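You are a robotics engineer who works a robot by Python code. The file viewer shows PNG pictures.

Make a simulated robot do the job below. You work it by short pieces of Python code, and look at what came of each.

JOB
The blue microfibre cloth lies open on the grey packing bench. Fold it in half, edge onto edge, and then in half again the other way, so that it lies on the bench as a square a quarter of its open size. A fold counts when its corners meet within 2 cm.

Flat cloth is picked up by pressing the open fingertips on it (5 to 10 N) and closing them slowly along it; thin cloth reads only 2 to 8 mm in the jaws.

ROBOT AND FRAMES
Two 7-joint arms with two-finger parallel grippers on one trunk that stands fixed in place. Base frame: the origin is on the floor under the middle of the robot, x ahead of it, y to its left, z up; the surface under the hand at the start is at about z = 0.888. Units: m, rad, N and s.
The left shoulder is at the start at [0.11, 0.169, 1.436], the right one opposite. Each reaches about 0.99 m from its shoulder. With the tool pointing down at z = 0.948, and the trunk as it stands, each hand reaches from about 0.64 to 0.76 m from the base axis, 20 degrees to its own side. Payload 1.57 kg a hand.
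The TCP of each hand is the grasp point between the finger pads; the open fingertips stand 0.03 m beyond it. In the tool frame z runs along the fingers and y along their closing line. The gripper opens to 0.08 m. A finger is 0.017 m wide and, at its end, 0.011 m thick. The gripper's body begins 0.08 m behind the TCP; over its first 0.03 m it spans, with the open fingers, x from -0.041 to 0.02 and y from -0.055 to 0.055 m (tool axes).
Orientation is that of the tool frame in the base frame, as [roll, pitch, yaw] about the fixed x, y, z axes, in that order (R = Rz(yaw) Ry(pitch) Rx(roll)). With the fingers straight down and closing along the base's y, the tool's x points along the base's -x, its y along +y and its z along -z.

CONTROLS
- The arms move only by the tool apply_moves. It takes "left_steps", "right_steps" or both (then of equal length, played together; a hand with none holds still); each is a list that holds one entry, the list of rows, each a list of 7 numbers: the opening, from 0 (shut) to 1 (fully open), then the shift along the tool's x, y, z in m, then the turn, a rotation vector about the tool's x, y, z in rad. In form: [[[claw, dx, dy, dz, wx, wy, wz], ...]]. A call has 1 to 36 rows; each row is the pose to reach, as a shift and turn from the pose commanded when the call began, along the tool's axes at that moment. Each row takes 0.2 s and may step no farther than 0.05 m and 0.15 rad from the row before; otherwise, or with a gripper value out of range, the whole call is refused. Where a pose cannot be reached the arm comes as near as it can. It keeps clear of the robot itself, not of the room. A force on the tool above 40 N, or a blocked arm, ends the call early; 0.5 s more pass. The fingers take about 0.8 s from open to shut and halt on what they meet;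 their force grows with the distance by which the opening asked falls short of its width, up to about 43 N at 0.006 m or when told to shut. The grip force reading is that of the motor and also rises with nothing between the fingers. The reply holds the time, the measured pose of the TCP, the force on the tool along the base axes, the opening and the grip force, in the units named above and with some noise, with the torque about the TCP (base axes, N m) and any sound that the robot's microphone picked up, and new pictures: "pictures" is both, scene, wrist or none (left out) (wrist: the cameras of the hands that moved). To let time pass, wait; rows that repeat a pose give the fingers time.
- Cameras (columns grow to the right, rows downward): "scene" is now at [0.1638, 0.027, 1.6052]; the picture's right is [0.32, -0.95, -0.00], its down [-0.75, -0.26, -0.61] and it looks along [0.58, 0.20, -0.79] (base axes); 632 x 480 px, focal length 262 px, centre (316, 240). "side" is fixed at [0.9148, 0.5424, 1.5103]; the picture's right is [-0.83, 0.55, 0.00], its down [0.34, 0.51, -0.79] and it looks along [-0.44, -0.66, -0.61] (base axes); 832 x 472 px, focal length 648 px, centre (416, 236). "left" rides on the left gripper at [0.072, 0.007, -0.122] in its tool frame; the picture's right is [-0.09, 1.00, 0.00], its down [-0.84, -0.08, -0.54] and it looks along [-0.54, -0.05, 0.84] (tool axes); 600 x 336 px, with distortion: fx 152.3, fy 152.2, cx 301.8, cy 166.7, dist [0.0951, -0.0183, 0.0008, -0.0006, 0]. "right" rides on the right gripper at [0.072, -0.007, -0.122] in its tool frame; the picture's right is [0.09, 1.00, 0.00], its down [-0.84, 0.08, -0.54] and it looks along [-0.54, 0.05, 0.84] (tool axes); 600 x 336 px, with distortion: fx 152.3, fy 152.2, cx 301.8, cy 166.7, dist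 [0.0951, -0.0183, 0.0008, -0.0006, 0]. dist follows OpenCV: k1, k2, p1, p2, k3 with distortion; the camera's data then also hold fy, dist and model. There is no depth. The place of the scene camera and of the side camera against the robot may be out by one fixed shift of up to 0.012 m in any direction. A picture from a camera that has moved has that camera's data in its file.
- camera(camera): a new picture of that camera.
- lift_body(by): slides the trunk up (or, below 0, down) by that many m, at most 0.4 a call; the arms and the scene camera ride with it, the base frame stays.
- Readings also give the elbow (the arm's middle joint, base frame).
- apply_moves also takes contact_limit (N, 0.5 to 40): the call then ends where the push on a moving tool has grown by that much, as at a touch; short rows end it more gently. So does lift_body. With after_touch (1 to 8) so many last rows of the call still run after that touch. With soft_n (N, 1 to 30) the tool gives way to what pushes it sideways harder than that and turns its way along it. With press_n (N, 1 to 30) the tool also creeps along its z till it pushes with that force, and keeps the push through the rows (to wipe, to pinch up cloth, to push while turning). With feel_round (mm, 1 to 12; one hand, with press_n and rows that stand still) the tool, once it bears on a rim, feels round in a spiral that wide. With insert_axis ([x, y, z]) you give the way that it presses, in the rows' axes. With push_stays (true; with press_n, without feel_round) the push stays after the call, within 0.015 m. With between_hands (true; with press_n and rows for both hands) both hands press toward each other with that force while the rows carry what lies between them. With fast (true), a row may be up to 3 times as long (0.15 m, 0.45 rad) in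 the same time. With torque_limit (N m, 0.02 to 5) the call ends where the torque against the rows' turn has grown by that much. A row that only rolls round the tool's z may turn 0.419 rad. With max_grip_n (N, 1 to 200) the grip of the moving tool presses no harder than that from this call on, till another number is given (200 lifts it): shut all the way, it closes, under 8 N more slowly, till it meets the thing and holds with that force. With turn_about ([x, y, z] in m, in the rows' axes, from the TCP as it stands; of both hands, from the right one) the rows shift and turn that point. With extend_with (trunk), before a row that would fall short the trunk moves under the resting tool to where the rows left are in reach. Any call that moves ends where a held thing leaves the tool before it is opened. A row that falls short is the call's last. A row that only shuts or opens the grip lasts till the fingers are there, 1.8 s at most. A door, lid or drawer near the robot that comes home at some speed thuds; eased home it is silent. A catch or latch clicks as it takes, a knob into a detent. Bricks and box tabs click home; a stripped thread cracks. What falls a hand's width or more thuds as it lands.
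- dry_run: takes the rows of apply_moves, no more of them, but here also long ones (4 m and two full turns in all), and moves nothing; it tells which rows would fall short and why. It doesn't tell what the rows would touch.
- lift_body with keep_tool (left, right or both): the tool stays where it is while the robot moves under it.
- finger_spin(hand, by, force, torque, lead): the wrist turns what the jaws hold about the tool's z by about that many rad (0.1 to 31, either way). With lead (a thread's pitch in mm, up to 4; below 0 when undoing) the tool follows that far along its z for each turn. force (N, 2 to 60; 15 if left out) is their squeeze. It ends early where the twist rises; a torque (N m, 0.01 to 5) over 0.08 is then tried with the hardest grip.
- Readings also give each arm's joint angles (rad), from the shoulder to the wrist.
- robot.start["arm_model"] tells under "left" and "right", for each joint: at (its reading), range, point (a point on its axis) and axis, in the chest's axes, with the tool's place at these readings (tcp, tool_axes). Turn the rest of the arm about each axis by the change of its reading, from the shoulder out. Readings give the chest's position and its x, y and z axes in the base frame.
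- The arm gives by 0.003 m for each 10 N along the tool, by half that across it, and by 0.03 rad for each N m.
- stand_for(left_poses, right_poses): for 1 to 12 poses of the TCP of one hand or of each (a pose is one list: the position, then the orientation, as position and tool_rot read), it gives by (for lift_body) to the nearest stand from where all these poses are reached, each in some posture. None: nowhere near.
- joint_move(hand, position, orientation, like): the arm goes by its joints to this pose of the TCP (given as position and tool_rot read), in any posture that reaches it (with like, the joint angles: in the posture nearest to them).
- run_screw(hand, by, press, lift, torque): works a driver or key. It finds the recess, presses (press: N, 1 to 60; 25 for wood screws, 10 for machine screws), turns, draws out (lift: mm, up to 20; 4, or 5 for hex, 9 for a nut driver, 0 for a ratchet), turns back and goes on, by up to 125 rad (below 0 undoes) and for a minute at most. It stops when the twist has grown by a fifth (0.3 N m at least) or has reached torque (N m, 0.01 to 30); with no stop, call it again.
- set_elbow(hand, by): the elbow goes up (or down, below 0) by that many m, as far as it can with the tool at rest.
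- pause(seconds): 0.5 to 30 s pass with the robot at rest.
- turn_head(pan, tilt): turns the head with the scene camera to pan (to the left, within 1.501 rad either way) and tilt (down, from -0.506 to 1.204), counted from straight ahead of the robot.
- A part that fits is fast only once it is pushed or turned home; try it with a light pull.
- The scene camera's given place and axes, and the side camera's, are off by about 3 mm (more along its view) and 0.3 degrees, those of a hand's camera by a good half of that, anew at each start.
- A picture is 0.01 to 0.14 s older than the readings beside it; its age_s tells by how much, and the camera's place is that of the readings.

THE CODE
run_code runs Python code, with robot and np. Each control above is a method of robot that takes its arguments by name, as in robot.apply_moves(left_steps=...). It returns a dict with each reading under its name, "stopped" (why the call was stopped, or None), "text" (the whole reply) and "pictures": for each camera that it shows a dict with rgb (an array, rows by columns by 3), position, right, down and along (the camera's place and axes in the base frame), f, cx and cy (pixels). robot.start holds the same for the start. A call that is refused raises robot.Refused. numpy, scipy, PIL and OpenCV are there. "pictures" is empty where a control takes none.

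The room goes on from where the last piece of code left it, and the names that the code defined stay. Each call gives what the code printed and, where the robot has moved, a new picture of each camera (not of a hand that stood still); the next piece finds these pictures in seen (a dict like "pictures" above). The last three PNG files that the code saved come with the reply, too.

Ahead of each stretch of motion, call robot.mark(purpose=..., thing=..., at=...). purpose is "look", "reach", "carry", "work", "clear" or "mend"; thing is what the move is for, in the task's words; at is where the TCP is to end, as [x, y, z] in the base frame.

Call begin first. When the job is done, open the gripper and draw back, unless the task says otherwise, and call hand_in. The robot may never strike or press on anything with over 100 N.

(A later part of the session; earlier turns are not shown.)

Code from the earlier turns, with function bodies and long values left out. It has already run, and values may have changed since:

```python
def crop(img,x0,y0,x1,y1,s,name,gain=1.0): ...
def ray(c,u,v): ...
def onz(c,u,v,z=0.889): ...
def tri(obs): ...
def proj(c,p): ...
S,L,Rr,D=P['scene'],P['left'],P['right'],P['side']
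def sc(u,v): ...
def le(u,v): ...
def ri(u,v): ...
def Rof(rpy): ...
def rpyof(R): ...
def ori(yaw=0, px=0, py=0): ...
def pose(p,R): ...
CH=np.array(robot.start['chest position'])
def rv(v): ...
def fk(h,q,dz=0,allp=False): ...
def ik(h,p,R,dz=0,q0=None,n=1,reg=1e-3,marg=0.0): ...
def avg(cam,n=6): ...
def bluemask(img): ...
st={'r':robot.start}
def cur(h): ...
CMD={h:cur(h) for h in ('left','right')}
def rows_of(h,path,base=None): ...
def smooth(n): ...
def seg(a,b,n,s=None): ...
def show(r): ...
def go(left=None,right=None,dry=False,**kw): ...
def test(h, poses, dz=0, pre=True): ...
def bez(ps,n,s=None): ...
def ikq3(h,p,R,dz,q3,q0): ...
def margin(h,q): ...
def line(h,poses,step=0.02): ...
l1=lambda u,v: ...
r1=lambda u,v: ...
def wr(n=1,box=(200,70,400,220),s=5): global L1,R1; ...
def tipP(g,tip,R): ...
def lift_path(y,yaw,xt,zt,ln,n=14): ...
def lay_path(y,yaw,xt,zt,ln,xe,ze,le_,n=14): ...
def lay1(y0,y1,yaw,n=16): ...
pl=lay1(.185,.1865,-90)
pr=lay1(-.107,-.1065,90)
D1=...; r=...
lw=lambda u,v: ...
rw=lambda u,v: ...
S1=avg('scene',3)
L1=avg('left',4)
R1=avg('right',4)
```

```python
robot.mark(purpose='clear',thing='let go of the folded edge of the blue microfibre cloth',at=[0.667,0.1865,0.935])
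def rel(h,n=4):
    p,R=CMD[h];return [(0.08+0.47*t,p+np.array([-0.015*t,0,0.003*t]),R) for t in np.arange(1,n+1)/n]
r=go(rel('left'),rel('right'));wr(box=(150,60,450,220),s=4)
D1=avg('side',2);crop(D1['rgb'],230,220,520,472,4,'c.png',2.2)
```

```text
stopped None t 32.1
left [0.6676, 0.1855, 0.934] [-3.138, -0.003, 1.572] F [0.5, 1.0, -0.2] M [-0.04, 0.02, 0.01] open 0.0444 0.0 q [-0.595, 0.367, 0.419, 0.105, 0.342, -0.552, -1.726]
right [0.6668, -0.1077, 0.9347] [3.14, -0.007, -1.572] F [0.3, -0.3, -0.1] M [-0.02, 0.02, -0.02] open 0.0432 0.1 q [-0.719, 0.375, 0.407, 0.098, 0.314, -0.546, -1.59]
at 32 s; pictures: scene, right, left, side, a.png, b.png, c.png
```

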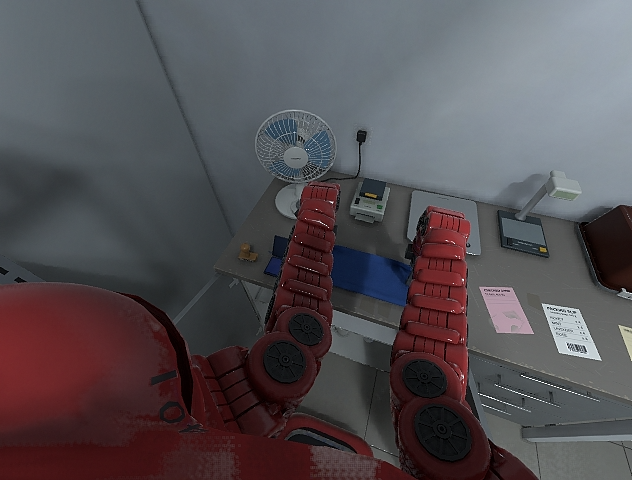

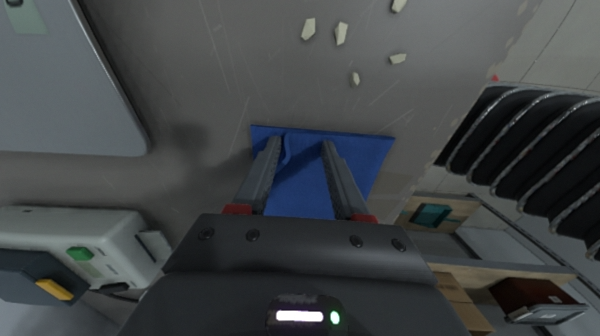

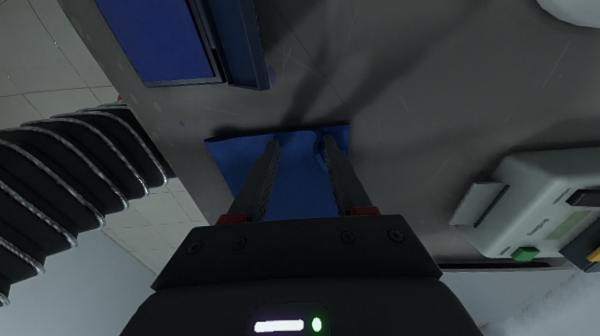

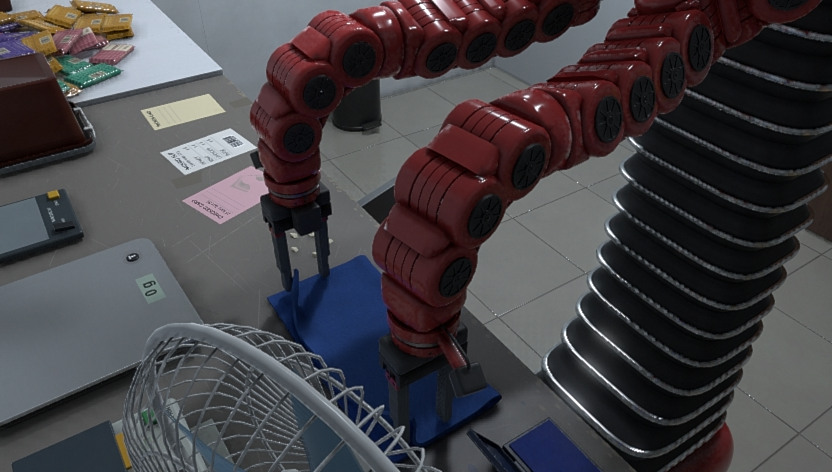

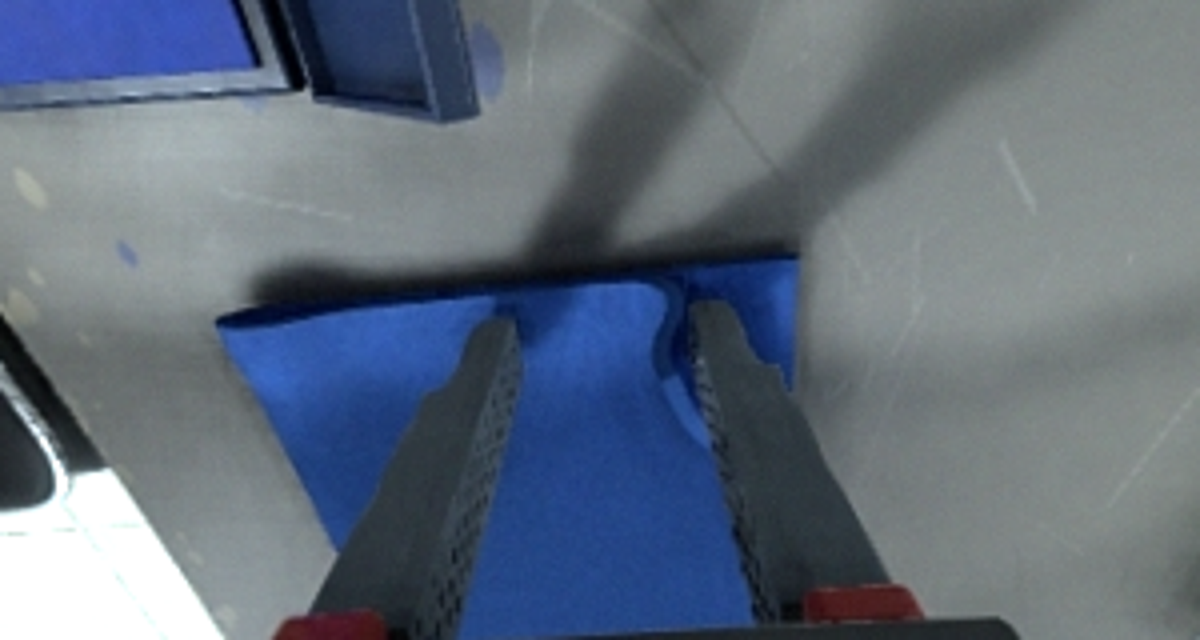

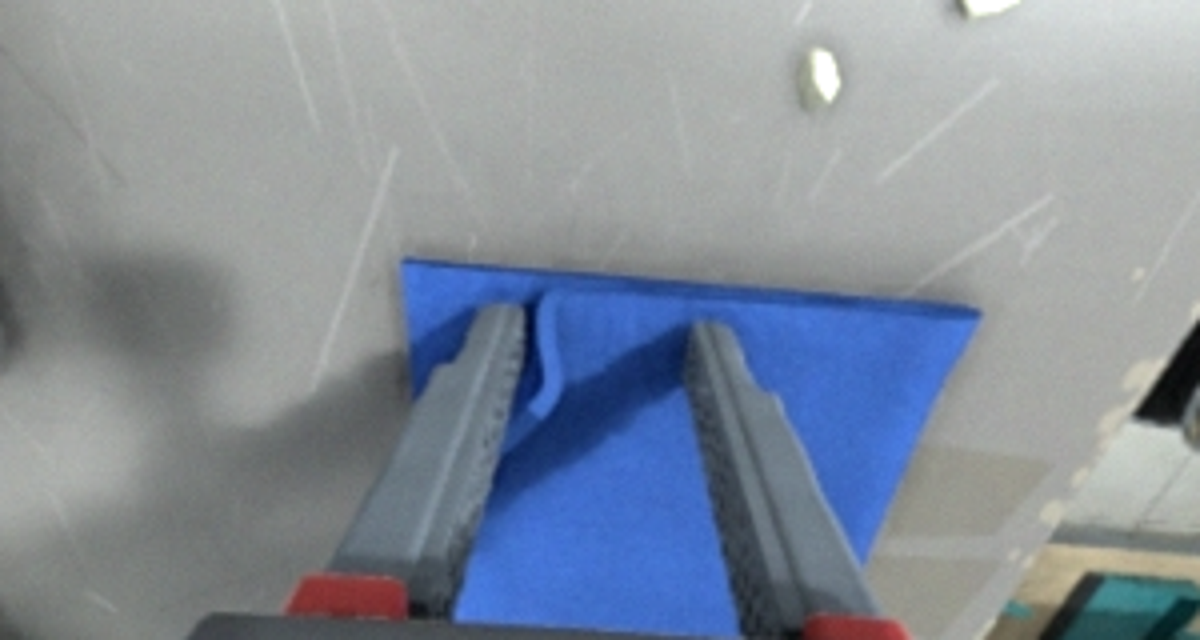

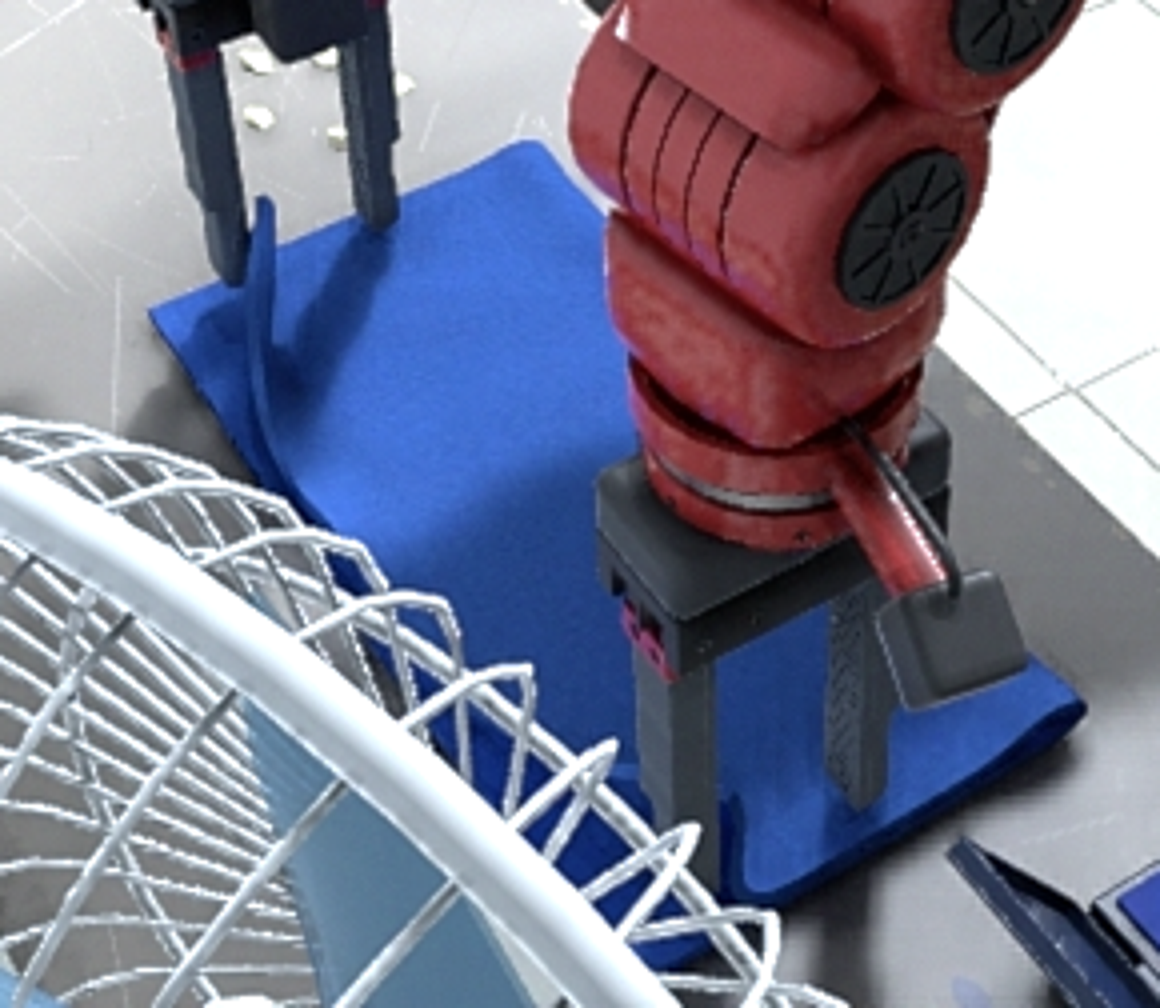

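```python
def up(h,end,n=6):
    p,R=CMD[h];return [(0.55,q,R) for q in bez([p,p+[0.026,0,0.012],end],n)]
pl=up('left',[0.692,0.1865,0.99]);pr=up('right',[0.692,-0.1065,0.99])
r=go(pl,pr,dry=True)
if 'short' not in r['text']:
    robot.mark(purpose='clear',thing='the folded edge of the blue microfibre cloth',at=[0.692,0.1865,0.99])
    r=go(pl,pr);wr(box=(150,50,450,210),s=4)
    D1=avg('side',2);crop(D1['rgb'],230,220,520,472,4,'c.png',2.2)
```

```text
every row is in reach
stopped None t 34.0
left [0.6921, 0.1874, 0.9898] [-3.138, -0.003, 1.572] F [-0.7, 0.4, 0.3] M [0.03, 0.01, 0.0] open 0.0444 0.2 q [-0.471, 0.426, 0.344, 0.101, 0.185, -0.579, -1.733]
right [0.6914, -0.107, 0.9893] [3.14, -0.007, -1.572] F [-0.1, 0.0, -0.6] M [0.02, -0.03, 0.03] open 0.0432 0.1 q [-0.597, 0.431, 0.333, 0.096, 0.169, -0.576, -1.597]
at 34 s; pictures: scene, right, left, side, a.png, b.png, c.png
```

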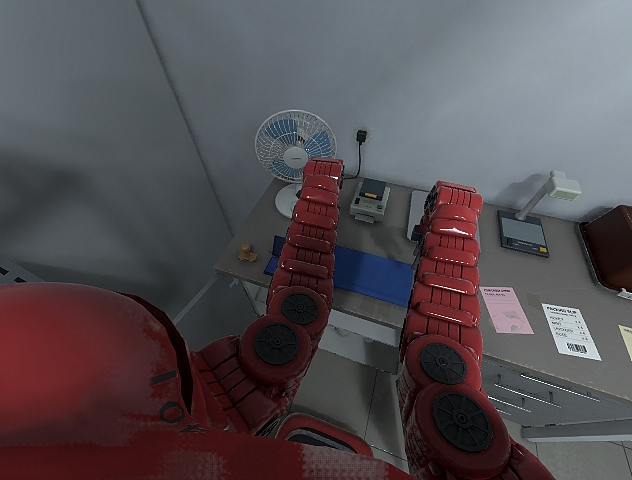

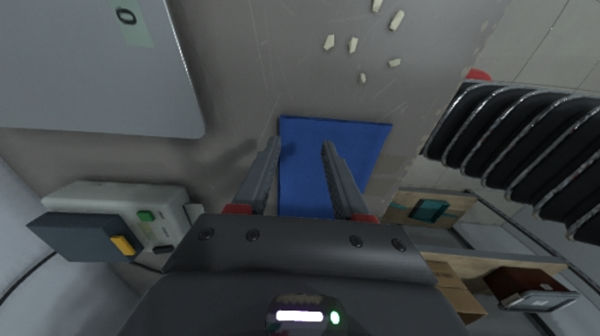

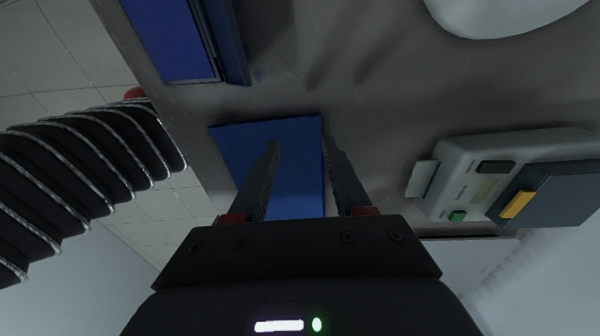

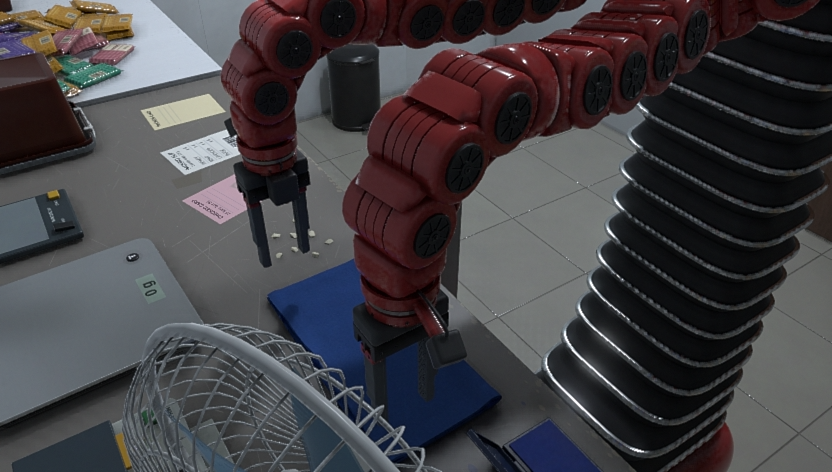

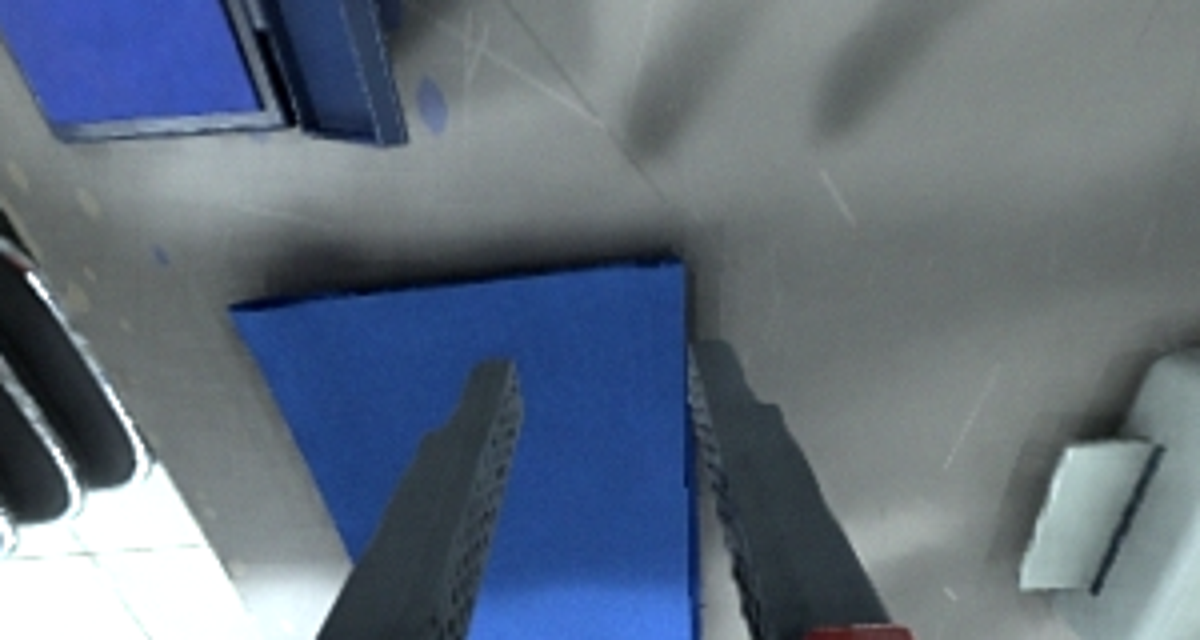

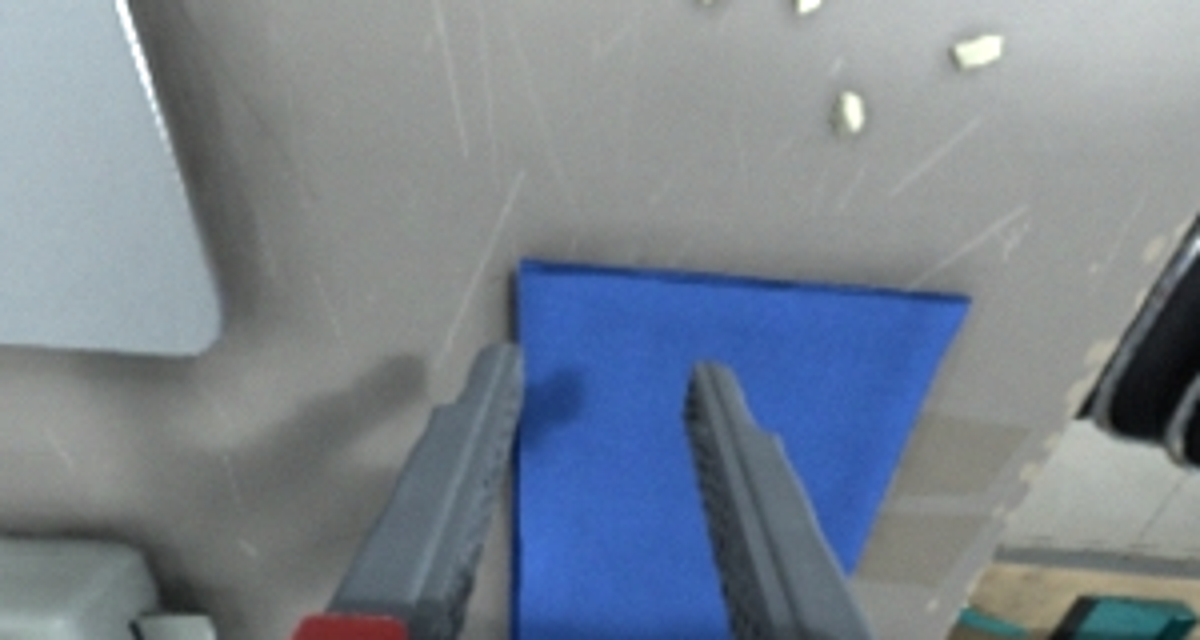

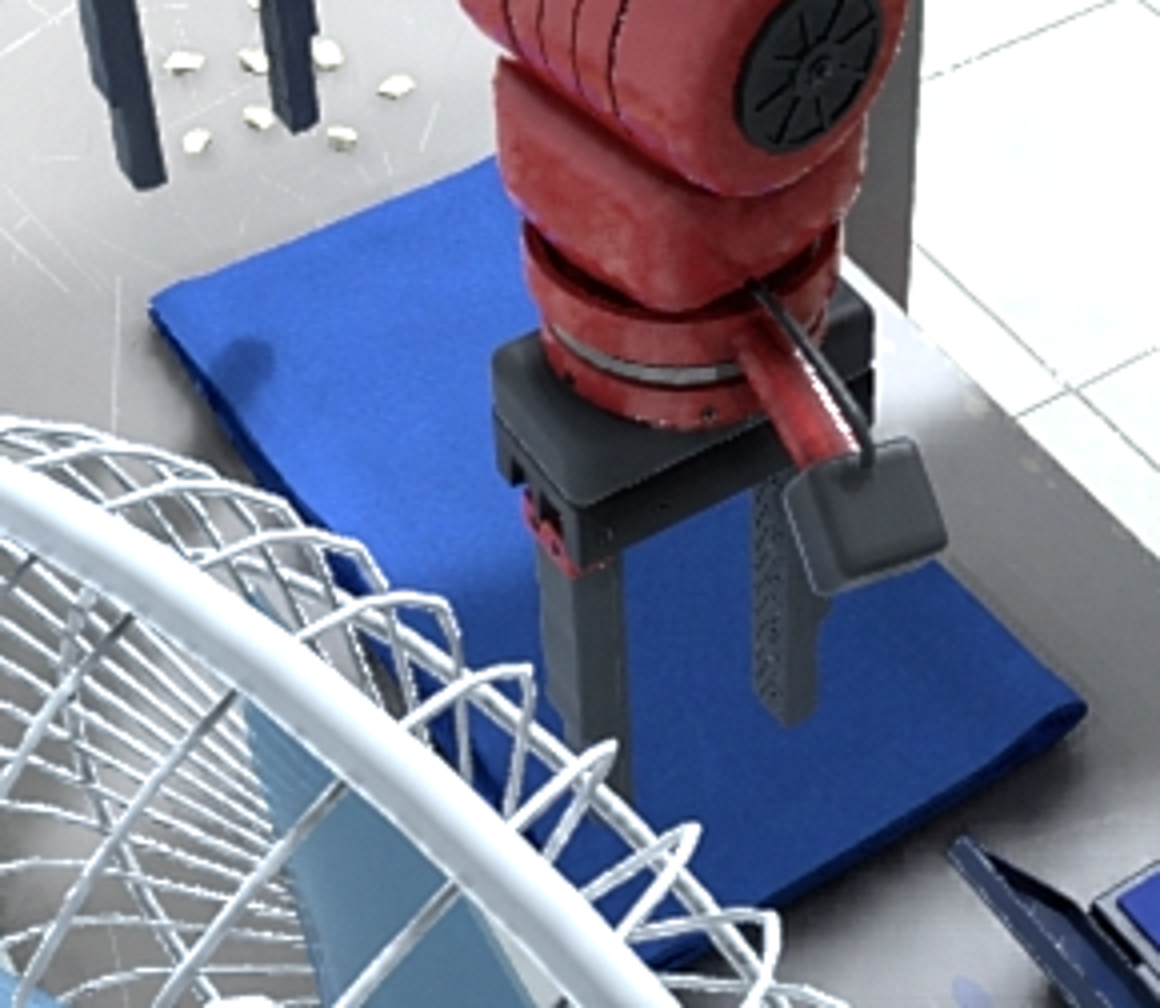

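```python
L1=avg('left',5);R1=avg('right',5)
lw=lambda u,v:(L1,150+u/4-.5,50+v/4-.5)
rw=lambda u,v:(R1,150+u/4-.5,50+v/4-.5)
print('FL top',onz(*lw(684,264),z=.895),'fold L',onz(*lw(229,307),z=.898),'far edge',onz(*lw(692,630),z=.895),'fold mid',onz(*lw(350,555),z=.898))
print('FR low',onz(*rw(521,259),z=.891),'fold R',onz(*rw(971,298),z=.897),'far edge',onz(*rw(517,630),z=.895),'fold mid',onz(*rw(853,570),z=.898))
crop(L1['rgb'],200,105,340,145,10,'a.png',3.2);crop(R1['rgb'],265,100,405,140,10,'b.png',2.5)
D1=avg('side',5);crop(D1['rgb'],400,370,520,460,10,'c.png',3.2)
def fkpts(h):
    r=st['r'];dz=r['chest position'][2]-CH[2];return np.array(fk(h,r[h+'_joint angles'],dz,True))
print(fkpts('left'));print(fkpts('right'))
```

```text
FL top [0.7202 0.203  0.895 ] fold L [0.5609 0.2017 0.898 ] far edge [0.7196 0.0202 0.895 ] fold mid [0.5652 0.0871 0.898 ]
FR low [ 0.7246 -0.1229  0.891 ] fold R [ 0.5674 -0.1238  0.897 ] far edge [0.7237 0.059  0.895 ] fold mid [0.5694 0.002  0.898 ]
[[0.1095 0.1697 1.4862]
 [0.1833 0.1321 1.3278]
 [0.2652 0.0622 1.2961]
 [0.4884 0.1092 1.2816]
 [0.5445 0.1184 1.2915]
 [0.6666 0.1387 1.2182]
 [0.667  0.1389 1.1582]
 [0.6678 0.1394 1.0032]]
[[ 0.1095 -0.169   1.4862]
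 [ 0.1831 -0.119   1.3374]
 [ 0.2617 -0.043   1.3067]
 [ 0.4885 -0.0602  1.2728]
 [ 0.5453 -0.0614  1.282 ]
 [ 0.6715 -0.0646  1.2095]
 [ 0.6717 -0.0648  1.1495]
 [ 0.6722 -0.0653  0.9945]]
at 34 s; pictures: a.png, b.png, c.png
```

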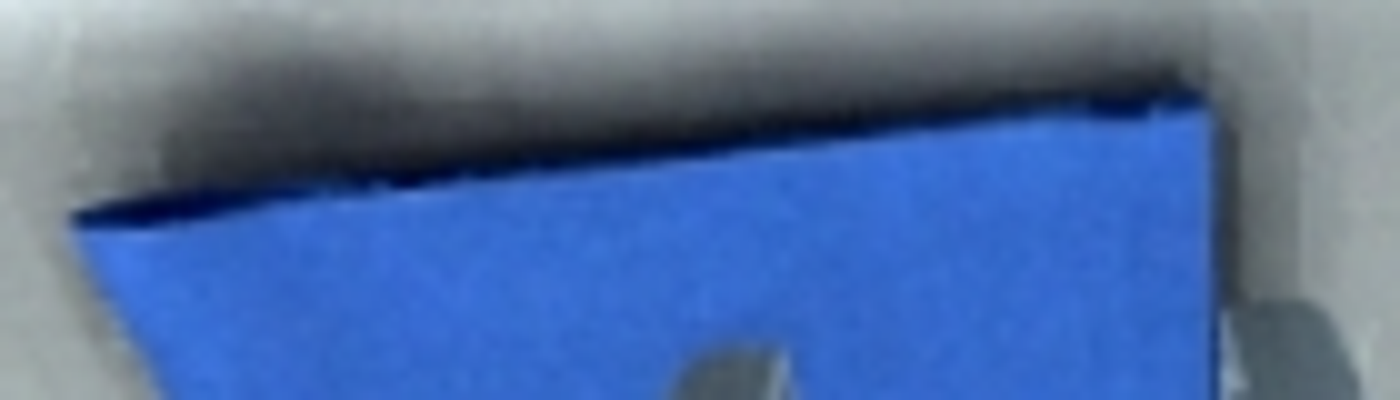

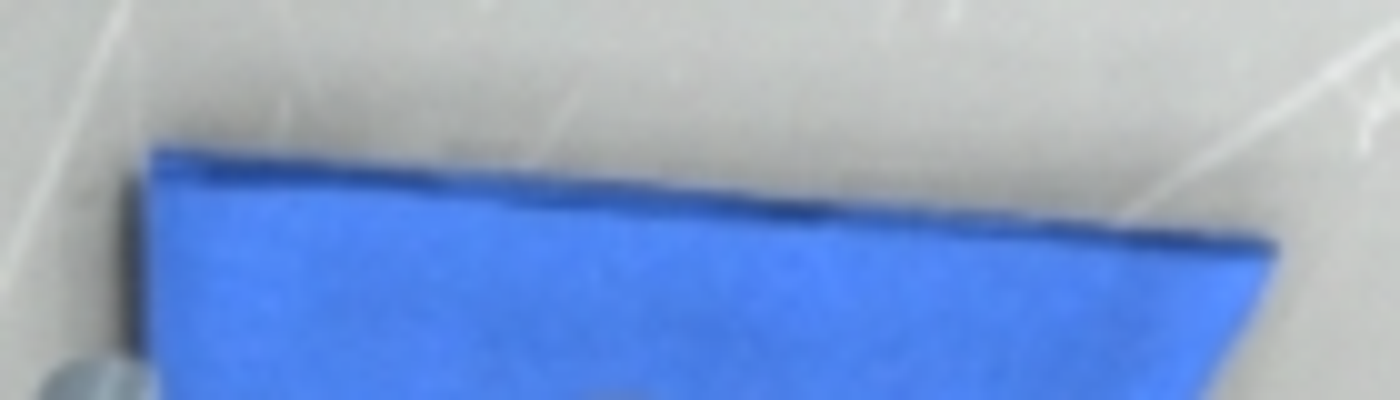

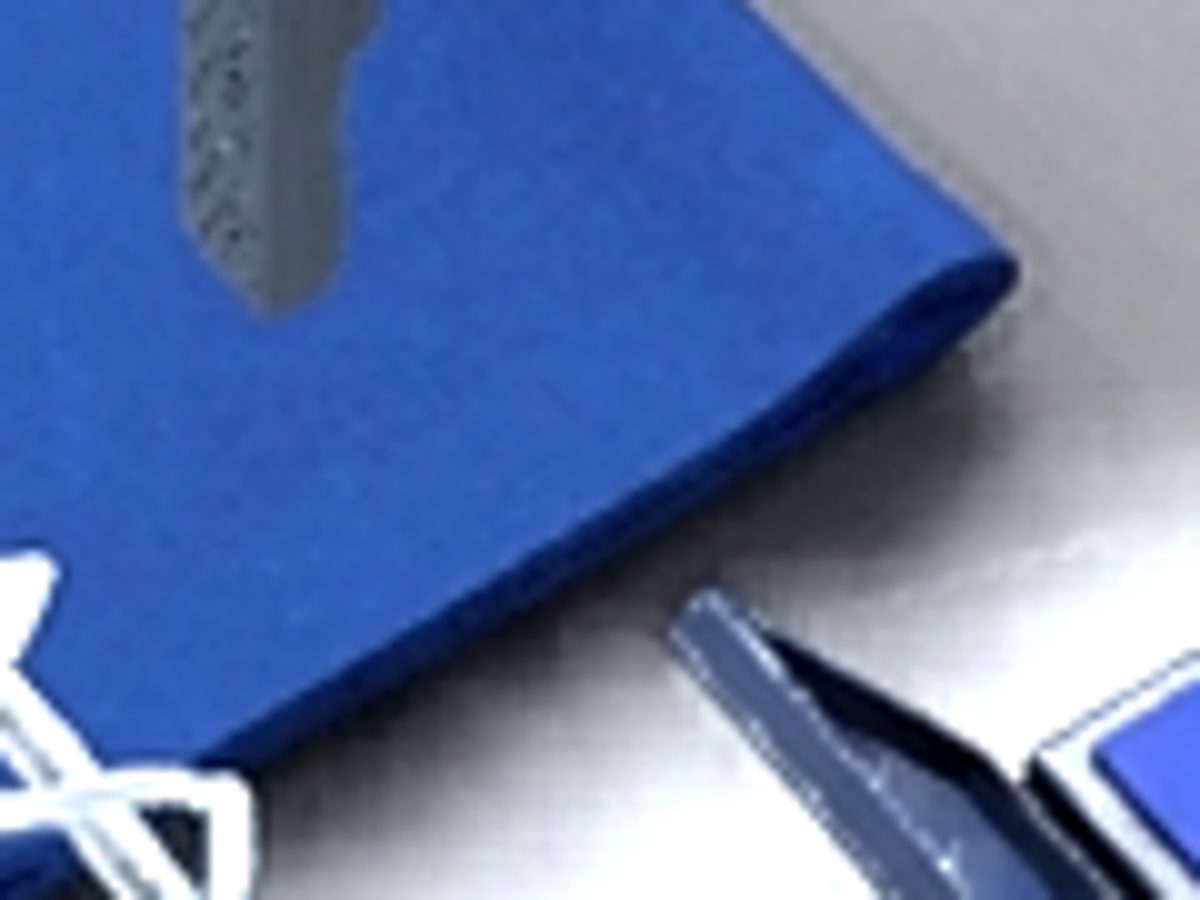

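```python
def keys_to_path(h,keys,ns):
    a=(0.55,*CMD[h]);out=[]
    for k,n in zip(keys,ns):
        out+=seg(a,k,n,np.arange(1,n+1)/n);a=k
    return out
def plan2(d,lf,ln,far='left',xf=0.708,xn=0.583):
    # d=+1: right edge goes to the left
    y0=-0.101 if d>0 else 0.180; y1=0.158 if d>0 else -0.079; ym=0.04
    K={}
    for h,x,l in ((far,xf,lf),('right' if far=='left' else 'left',xn,ln)):
        K[h]=[tipP(.55,[x,y0,0.94],ori(0,l,6*d)),tipP(.55,[x,y0,0.892],ori(0,l,6*d)),tipP(0,[x,ym-0.01*d,1.01],ori(0,l,0)),tipP(0,[x,y1,0.91],ori(0,l,-5*d)),tipP(.55,[x,y1+0.02*d,0.97],ori(0,l,-5*d))]
    ns=[14,2,8,8,3]
    return keys_to_path('left',K['left'],ns),keys_to_path('right',K['right'],ns)
for d in (1,-1):
    for lf,ln in ((10,30),(20,35),(20,45)):
        print('--',d,lf,ln);go(*plan2(d,lf,ln),dry=True)
```

```text
-- 1 10 30
left hand would fall short: row 13, 14, 15, 16, 17, 18 (row 13: the arm can't take that pose from this posture; short by 0.018 m and 0.105 rad; another posture of the arm reaches the last pose; with extend_with the robot looks for a place from which the rows are in reach)
-- 1 20 35
left hand would fall short: row 24, 25, 26, 27, 28, 35 (row 24: joint 2, 3 at its end (1 is at the shoulder); short by 0.016 m and 0.017 rad; another posture of the arm reaches the last pose; with extend_with the robot looks for a place from which the rows are in reach)
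-- 1 20 45
left hand would fall short: row 24, 25, 26, 27, 28, 35 (row 24: joint 2, 3 at its end (1 is at the shoulder); short by 0.016 m and 0.017 rad; another posture of the arm reaches the last pose; with extend_with the robot looks for a place from which the rows are in reach)
-- -1 10 30
left hand would fall short: row 31, 32, 33, 34, 35 (row 31: the arm can't take that pose from this posture; short by 0.008 m and 0.0 rad; no clear posture reaches the last pose from here; it does with the tool turned by [-0.524, 0.0, -0.087] rad about the base axes; with extend_with the robot looks for a place from which the rows are in reach)
-- -1 20 35
left hand would fall short: row 21, 22, 23, 24, 25 (row 21: joint 2, 3 at its end (1 is at the shoulder); short by 0.023 m and 0.017 rad; no clear posture reaches the last pose from here; it does with the tool turned by [-0.489, 0.0, -0.175] rad about the base axes; with extend_with the robot looks for a place from which the rows are in reach)
-- -1 20 45
left hand would fall short: row 21, 22, 23, 24, 25 (row 21: joint 2, 3 at its end (1 is at the shoulder); short by 0.023 m and 0.017 rad; no clear posture reaches the last pose from here; it does with the tool turned by [-0.489, 0.0, -0.175] rad about the base axes; with extend_with the robot looks for a place from which the rows are in reach)
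at 34 s; pictures: scene, side
```

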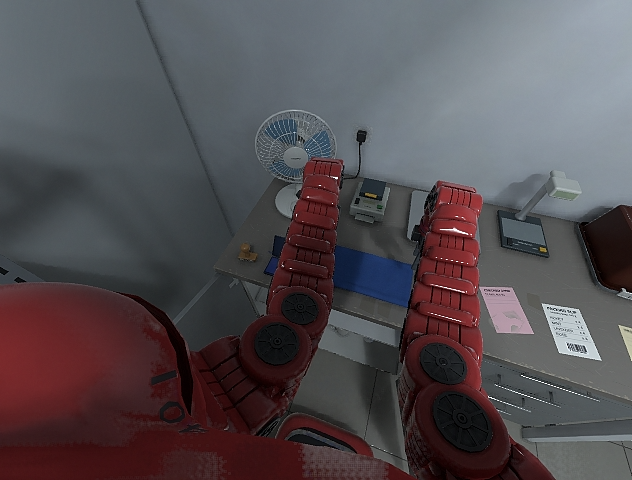

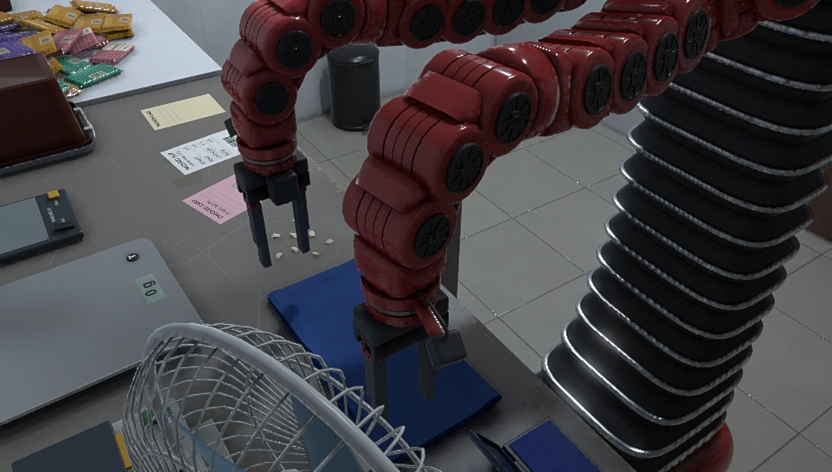

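```python
print('same spot:');go(seg((.55,*CMD['left']),(.55,np.array([0.66,0.0,0.99]),ori(-90,10)),8),seg((.55,*CMD['right']),(.55,np.array([0.66,0.0,0.99]),ori(90,10)),8),dry=True)
print('onto right:');go(seg((.55,*CMD['left']),(.55,np.array([0.68,-0.09,0.99]),ori(-90,15)),8),None,dry=True)
def plan2(d,lf,ln,xf=0.708,xn=0.583):
    y0=-0.101 if d>0 else 0.180; y1=0.158 if d>0 else -0.079; ym=0.04
    K={}
    for h,x,l in (('left',xf,lf),('right',xn,ln)):
        K[h]=[tipP(.55,[x,y0,0.94],ori(0,l[0],6*d)),tipP(.55,[x,y0,0.892],ori(0,l[0],6*d)),tipP(0,[x,ym-0.01*d,1.0],ori(0,l[1],0)),tipP(0,[x,y1,0.91],ori(0,l[2],-0*d)),tipP(.55,[x,y1+0.02*d,0.97],ori(0,l[2],-0*d))]
    ns=[14,2,8,8,3]
    return keys_to_path('left',K['left'],ns),keys_to_path('right',K['right'],ns)
for d,lf,ln in ((1,(18,8,3),(30,30,30)),(1,(15,5,0),(20,25,25)),(-1,(3,8,15),(30,30,30)),(-1,(0,8,15),(20,25,30))):
    print('--',d,lf,ln);go(*plan2(d,lf,ln),dry=True)
```

```text
same spot:
left hand would fall short: row 6, 7 (row 6: the arm would meet the other arm; short by 0.016 m and 0.017 rad; another posture of the arm reaches the last pose; with extend_with the robot looks for a place from which the rows are in reach)
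right hand would fall short: row 6, 7 (row 6: the arm would meet the other arm; short by 0.008 m and 0.017 rad; another posture of the arm reaches the last pose; with extend_with the robot looks for a place from which the rows are in reach)
onto right:
left hand would fall short: row 6, 7, 8 (row 6: the arm would meet the other arm; short by 0.009 m and 0.0 rad; no clear posture reaches the last pose from here; it does with the tool turned by [-0.244, 0.0, -0.07] rad about the base axes; with extend_with the robot looks for a place from which the rows are in reach)
-- 1 (18, 8, 3) (30, 30, 30)
left hand would fall short: row 16 (row 16: the arm can't take that pose from this posture; short by 0.012 m and 0.0 rad; another posture of the arm reaches the last pose; with extend_with the robot looks for a place from which the rows are in reach)
-- 1 (15, 5, 0) (20, 25, 25)
left hand would fall short: row 15, 16, 17 (row 15: the arm can't take that pose from this posture; short by 0.025 m and 0.0 rad; another posture of the arm reaches the last pose; with extend_with the robot looks for a place from which the rows are in reach)
-- -1 (3, 8, 15) (30, 30, 30)
every row is in reach
-- -1 (0, 8, 15) (20, 25, 30)
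left hand would fall short: row 15, 16 (row 15: the arm would meet the other arm; short by 0.008 m and 0.0 rad; no clear posture reaches the last pose from here; it does with the tool turned by [-0.506, 0.0, -0.14] rad about the base axes; with extend_with the robot looks for a place from which the rows are in reach)
at 34 s; pictures: scene, side
```

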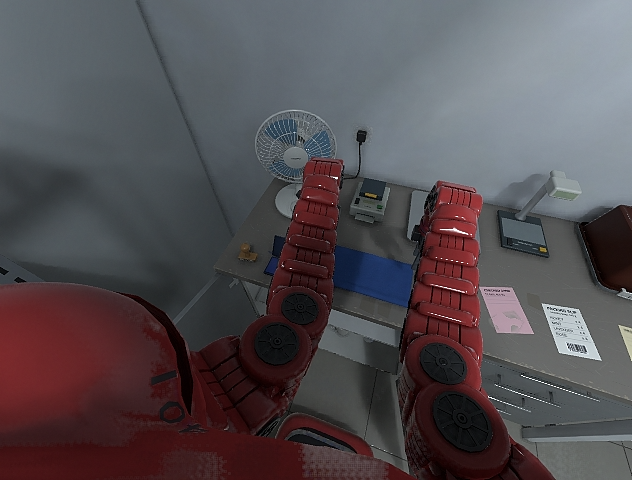

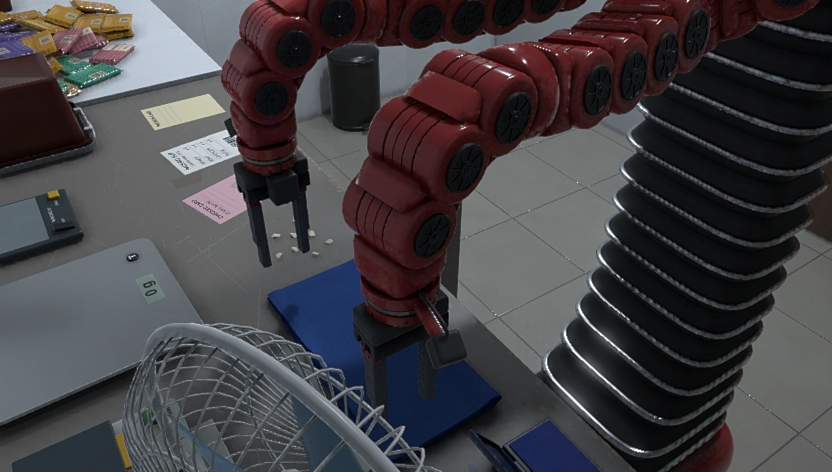

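```python
# fan cage: scene (now) against side
S1=avg('scene',2)
o,d=ray(S1,337,150)
for x in (0.78,0.80,0.82,0.84,0.86,0.88):
    p=o+d*(x-o[0])/d[0];print('right rim',p,proj(D1,p),proj(Rr,p))
o,d=ray(S1,296,159)
for x in (0.74,0.76,0.78,0.80,0.82):
    p=o+d*(x-o[0])/d[0];print('hub',p,proj(D1,p),proj(Rr,p))
XF,XN=0.708,0.586
def fold2_keys(h,lf=(5,9,15),ln=(28,28,28)):
    x,l=(XF,lf) if h=='left' else (XN,ln)
    return [tipP(.58,[x,0.1805,0.93],ori(0,l[0],-6)),tipP(.58,[x,0.1805,0.889],ori(0,l[0],-6)),tipP(0,[x,0.165,0.889],ori(0,l[0],-11)),tipP(0,[x,0.11,0.965],ori(0,l[0],-8)),tipP(0,[x,0.04,0.998],ori(0,l[1],-2)),tipP(0,[x,-0.082,0.912],ori(0,l[2],0)),tipP(.55,[x,-0.10,0.98],ori(0,l[2],0))]
for lf,ln in (((5,9,15),(28,28,28)),((3,9,16),(24,26,28)),((8,10,16),(28,28,30))):
    ns=[14,2,2,4,4,7,3];print(lf,ln)
    go(keys_to_path('left',fold2_keys('left',lf,ln),ns),keys_to_path('right',fold2_keys('right',lf,ln),ns),dry=True)
```

```text
right rim [0.78   0.1783 1.2416] [292.6803 212.1029] [546.8014 255.289 ]
right rim [0.8    0.1832 1.2282] [271.9282 239.8856] [617.0087 287.3048]
right rim [0.82   0.1881 1.2148] [250.8275 268.1349] [621.9969 296.2591]
right rim [0.84   0.193  1.2014] [229.3694 296.8627] [606.8707 296.8364]
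right rim [0.86  0.198 1.188] [207.5446 326.0814] [586.5222 294.3414]
right rim [0.88   0.2029 1.1746] [185.3438 355.8036] [566.0661 290.8369]
hub [0.74   0.2841 1.2156] [421.3513 302.6339] [192.0725 146.7317]
hub [0.76   0.293  1.2004] [403.3076 339.3798] [505.7417 211.1336]
hub [0.78   0.3019 1.1851] [384.7982 377.074 ] [608.8878 237.4678]
hub [0.8    0.3109 1.1699] [365.8048 415.7539] [636.1977 248.4925]
hub [0.82   0.3198 1.1547] [346.3082 455.4586] [634.6872 252.83  ]
(5, 9, 15) (28, 28, 28)
every row is in reach
(3, 9, 16) (24, 26, 28)
every row is in reach
(8, 10, 16) (28, 28, 30)
every row is in reach
at 34 s; pictures: scene, side
```

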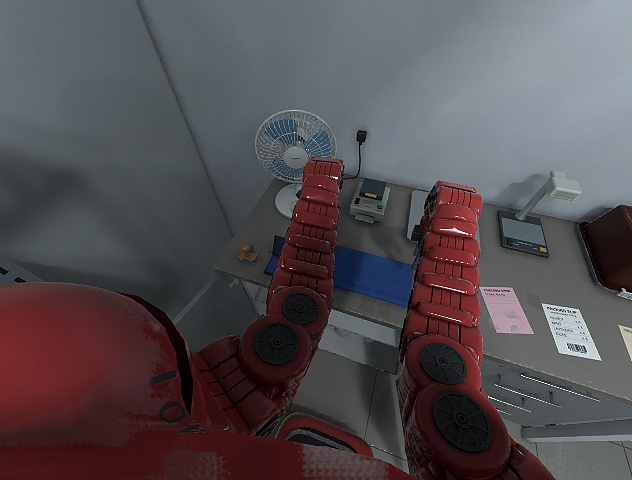

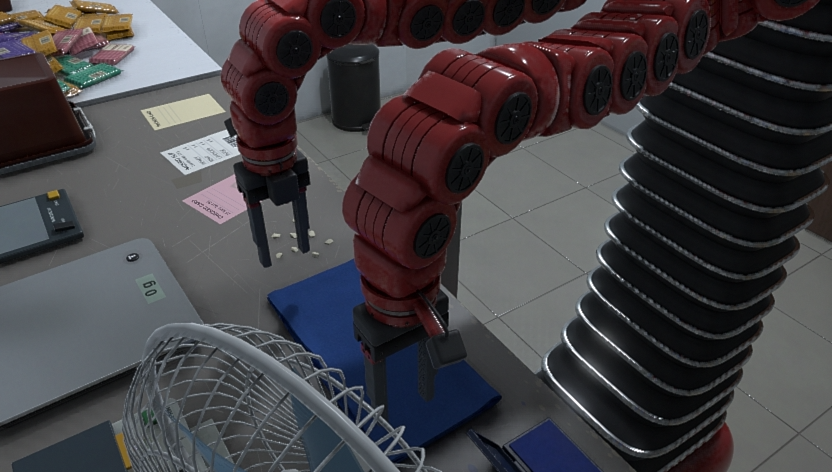

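```python
RF=ori(0,5,-6);RN=ori(0,26,-6)
pl=seg((.55,*CMD['left']),tipP(.6,[XF,0.1805,0.925],RF),15)
pr=seg((.55,*CMD['right']),tipP(.6,[XN,0.1805,0.93],RN),15)
pl=[(0.6,p,R) for g,p,R in pl];pr=[(0.6,p,R) for g,p,R in pr]
r=go(pl,pr,dry=True)
if 'short' not in r['text']:
    robot.mark(purpose='reach',thing='left short edge of the half-folded blue microfibre cloth',at=[float(x) for x in pl[-1][1]])
    r=go(pl,pr);wr(3,box=(200,50,400,210),s=5)
```

```text
every row is in reach
stopped None t 38.3
left [0.7047, 0.1852, 0.9539] [-3.036, 0.086, -3.141] F [0.0, 0.1, -0.4] M [0.02, -0.01, 0.0] open 0.0483 0.0 q [-0.429, 0.517, 0.346, -0.07, 0.148, -0.407, -0.312]
right [0.5731, 0.1835, 0.9567] [-3.027, 0.454, -3.111] F [-0.5, -0.3, 0.6] M [-0.03, -0.01, 0.03] open 0.0474 0.1 q [-1.429, 0.241, 0.447, 0.244, 0.222, -0.555, 0.871]
at 38 s; pictures: scene, right, left, side, a.png, b.png
```

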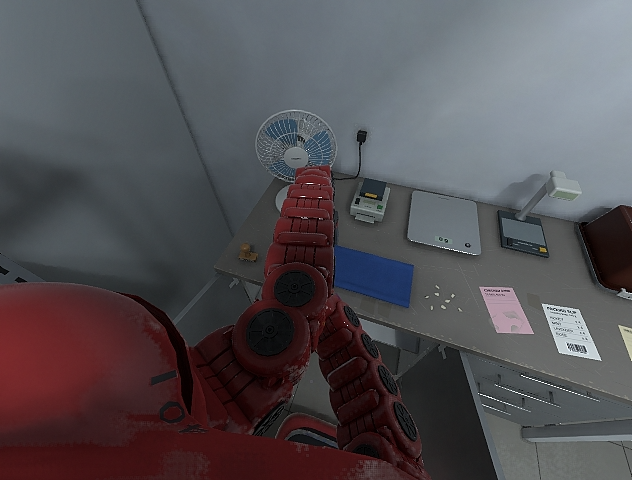

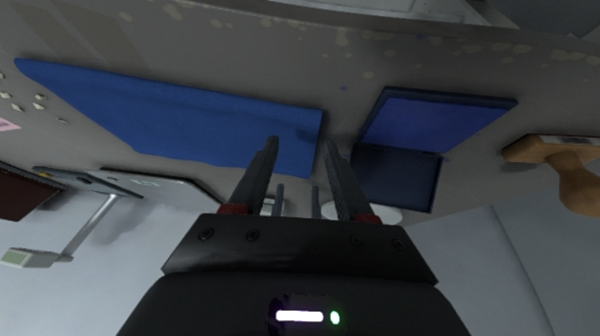

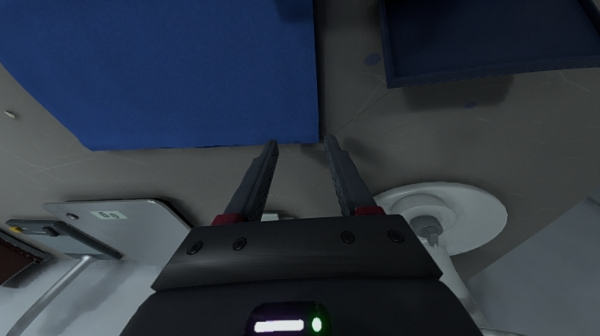

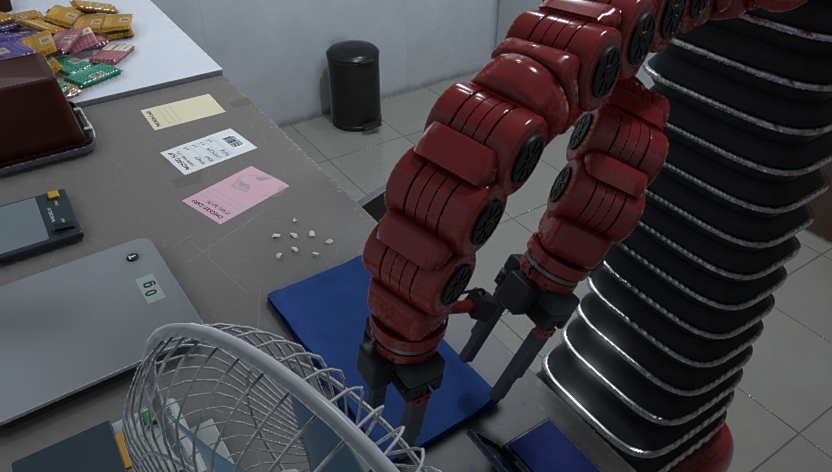

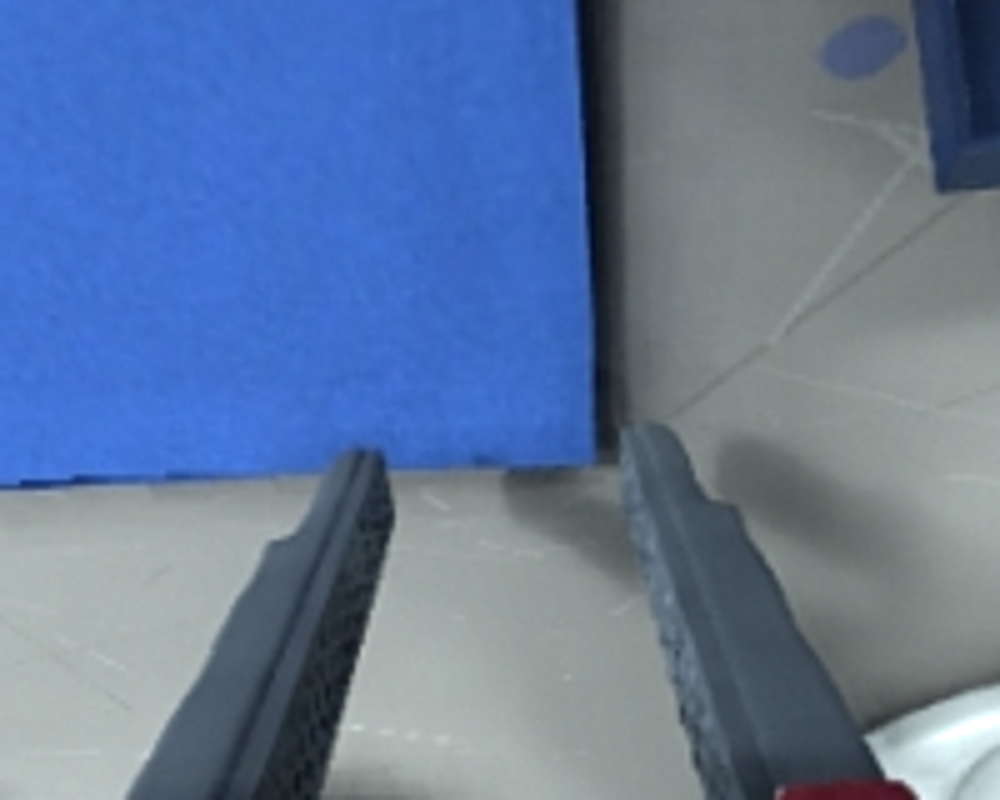

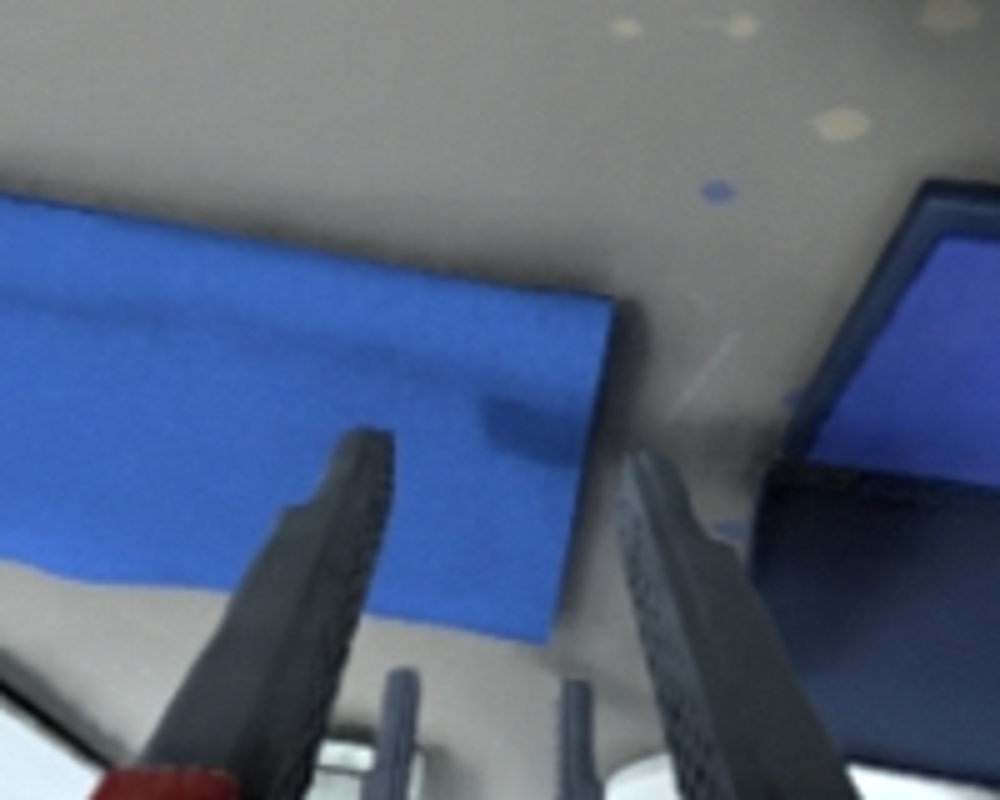

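```python
lw=lambda u,v:(L1,200+u/5-.5,50+v/5-.5)
rw=lambda u,v:(R1,200+u/5-.5,50+v/5-.5)
print('L cam corner',onz(*lw(597,466),z=.896),'edge',onz(*lw(577,0),z=.896),onz(*lw(592,330),z=.896),'far edge',onz(*lw(400,470),z=.896))
print('R cam corner',onz(*rw(614,298),z=.895),'edge',onz(*rw(595,400),z=.902),onz(*rw(549,644),z=.896))
print(tri([lw(597,466),rw(549,644)]))
for c,h,w in ((L1,'left',.0483),(R1,'right',.0474)):
    p,R=cur(h)
    print(h,[(proj(c,p+R@np.array([sx*0.0085,sy*w/2,0.03]))+.5-[200,50])*5 for sy in (-1,1) for sx in (1,-1)])
    print('   outer inner-face tip',p+R@np.array([0,w/2,0.03]), 'cmd',CMD[h][0]+CMD[h][1]@np.array([0,w/2,0.03]))
p,R=cur('left')
print('left fingers in right cam',[(proj(R1,p+R@np.array([0.0085,sy*.0483/2,0.03]))+.5-[200,50])*5 for sy in (-1,1)])
```

```text
L cam corner [0.7203 0.2003 0.896 ] edge [0.6283 0.1991 0.896 ] [0.6855 0.2001 0.896 ] far edge [0.7192 0.1484 0.896 ]
R cam corner [0.5609 0.1949 0.895 ] edge [0.5833 0.1951 0.902 ] [0.7205 0.1982 0.896 ]
(array([0.7205, 0.1992, 0.8959]), [0.001, 0.001])
left [array([395.7049, 453.3764]), array([408.8983, 522.9701]), array([620.207 , 433.9747]), array([621.1041, 505.642 ])]
   outer inner-face tip [0.7075 0.2061 0.9216] cmd [0.7081 0.2045 0.9225]
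right [array([406.7367, 445.8187]), array([405.584 , 517.4578]), array([629.3996, 465.2096]), array([615.947 , 534.7712])]
   outer inner-face tip [0.5867 0.204  0.9275] cmd [0.5866 0.2041 0.9276]
left fingers in right cam [array([431.2796, 673.6929]), array([569.4134, 682.6943])]
at 38 s; pictures: none, as the robot has not moved
```

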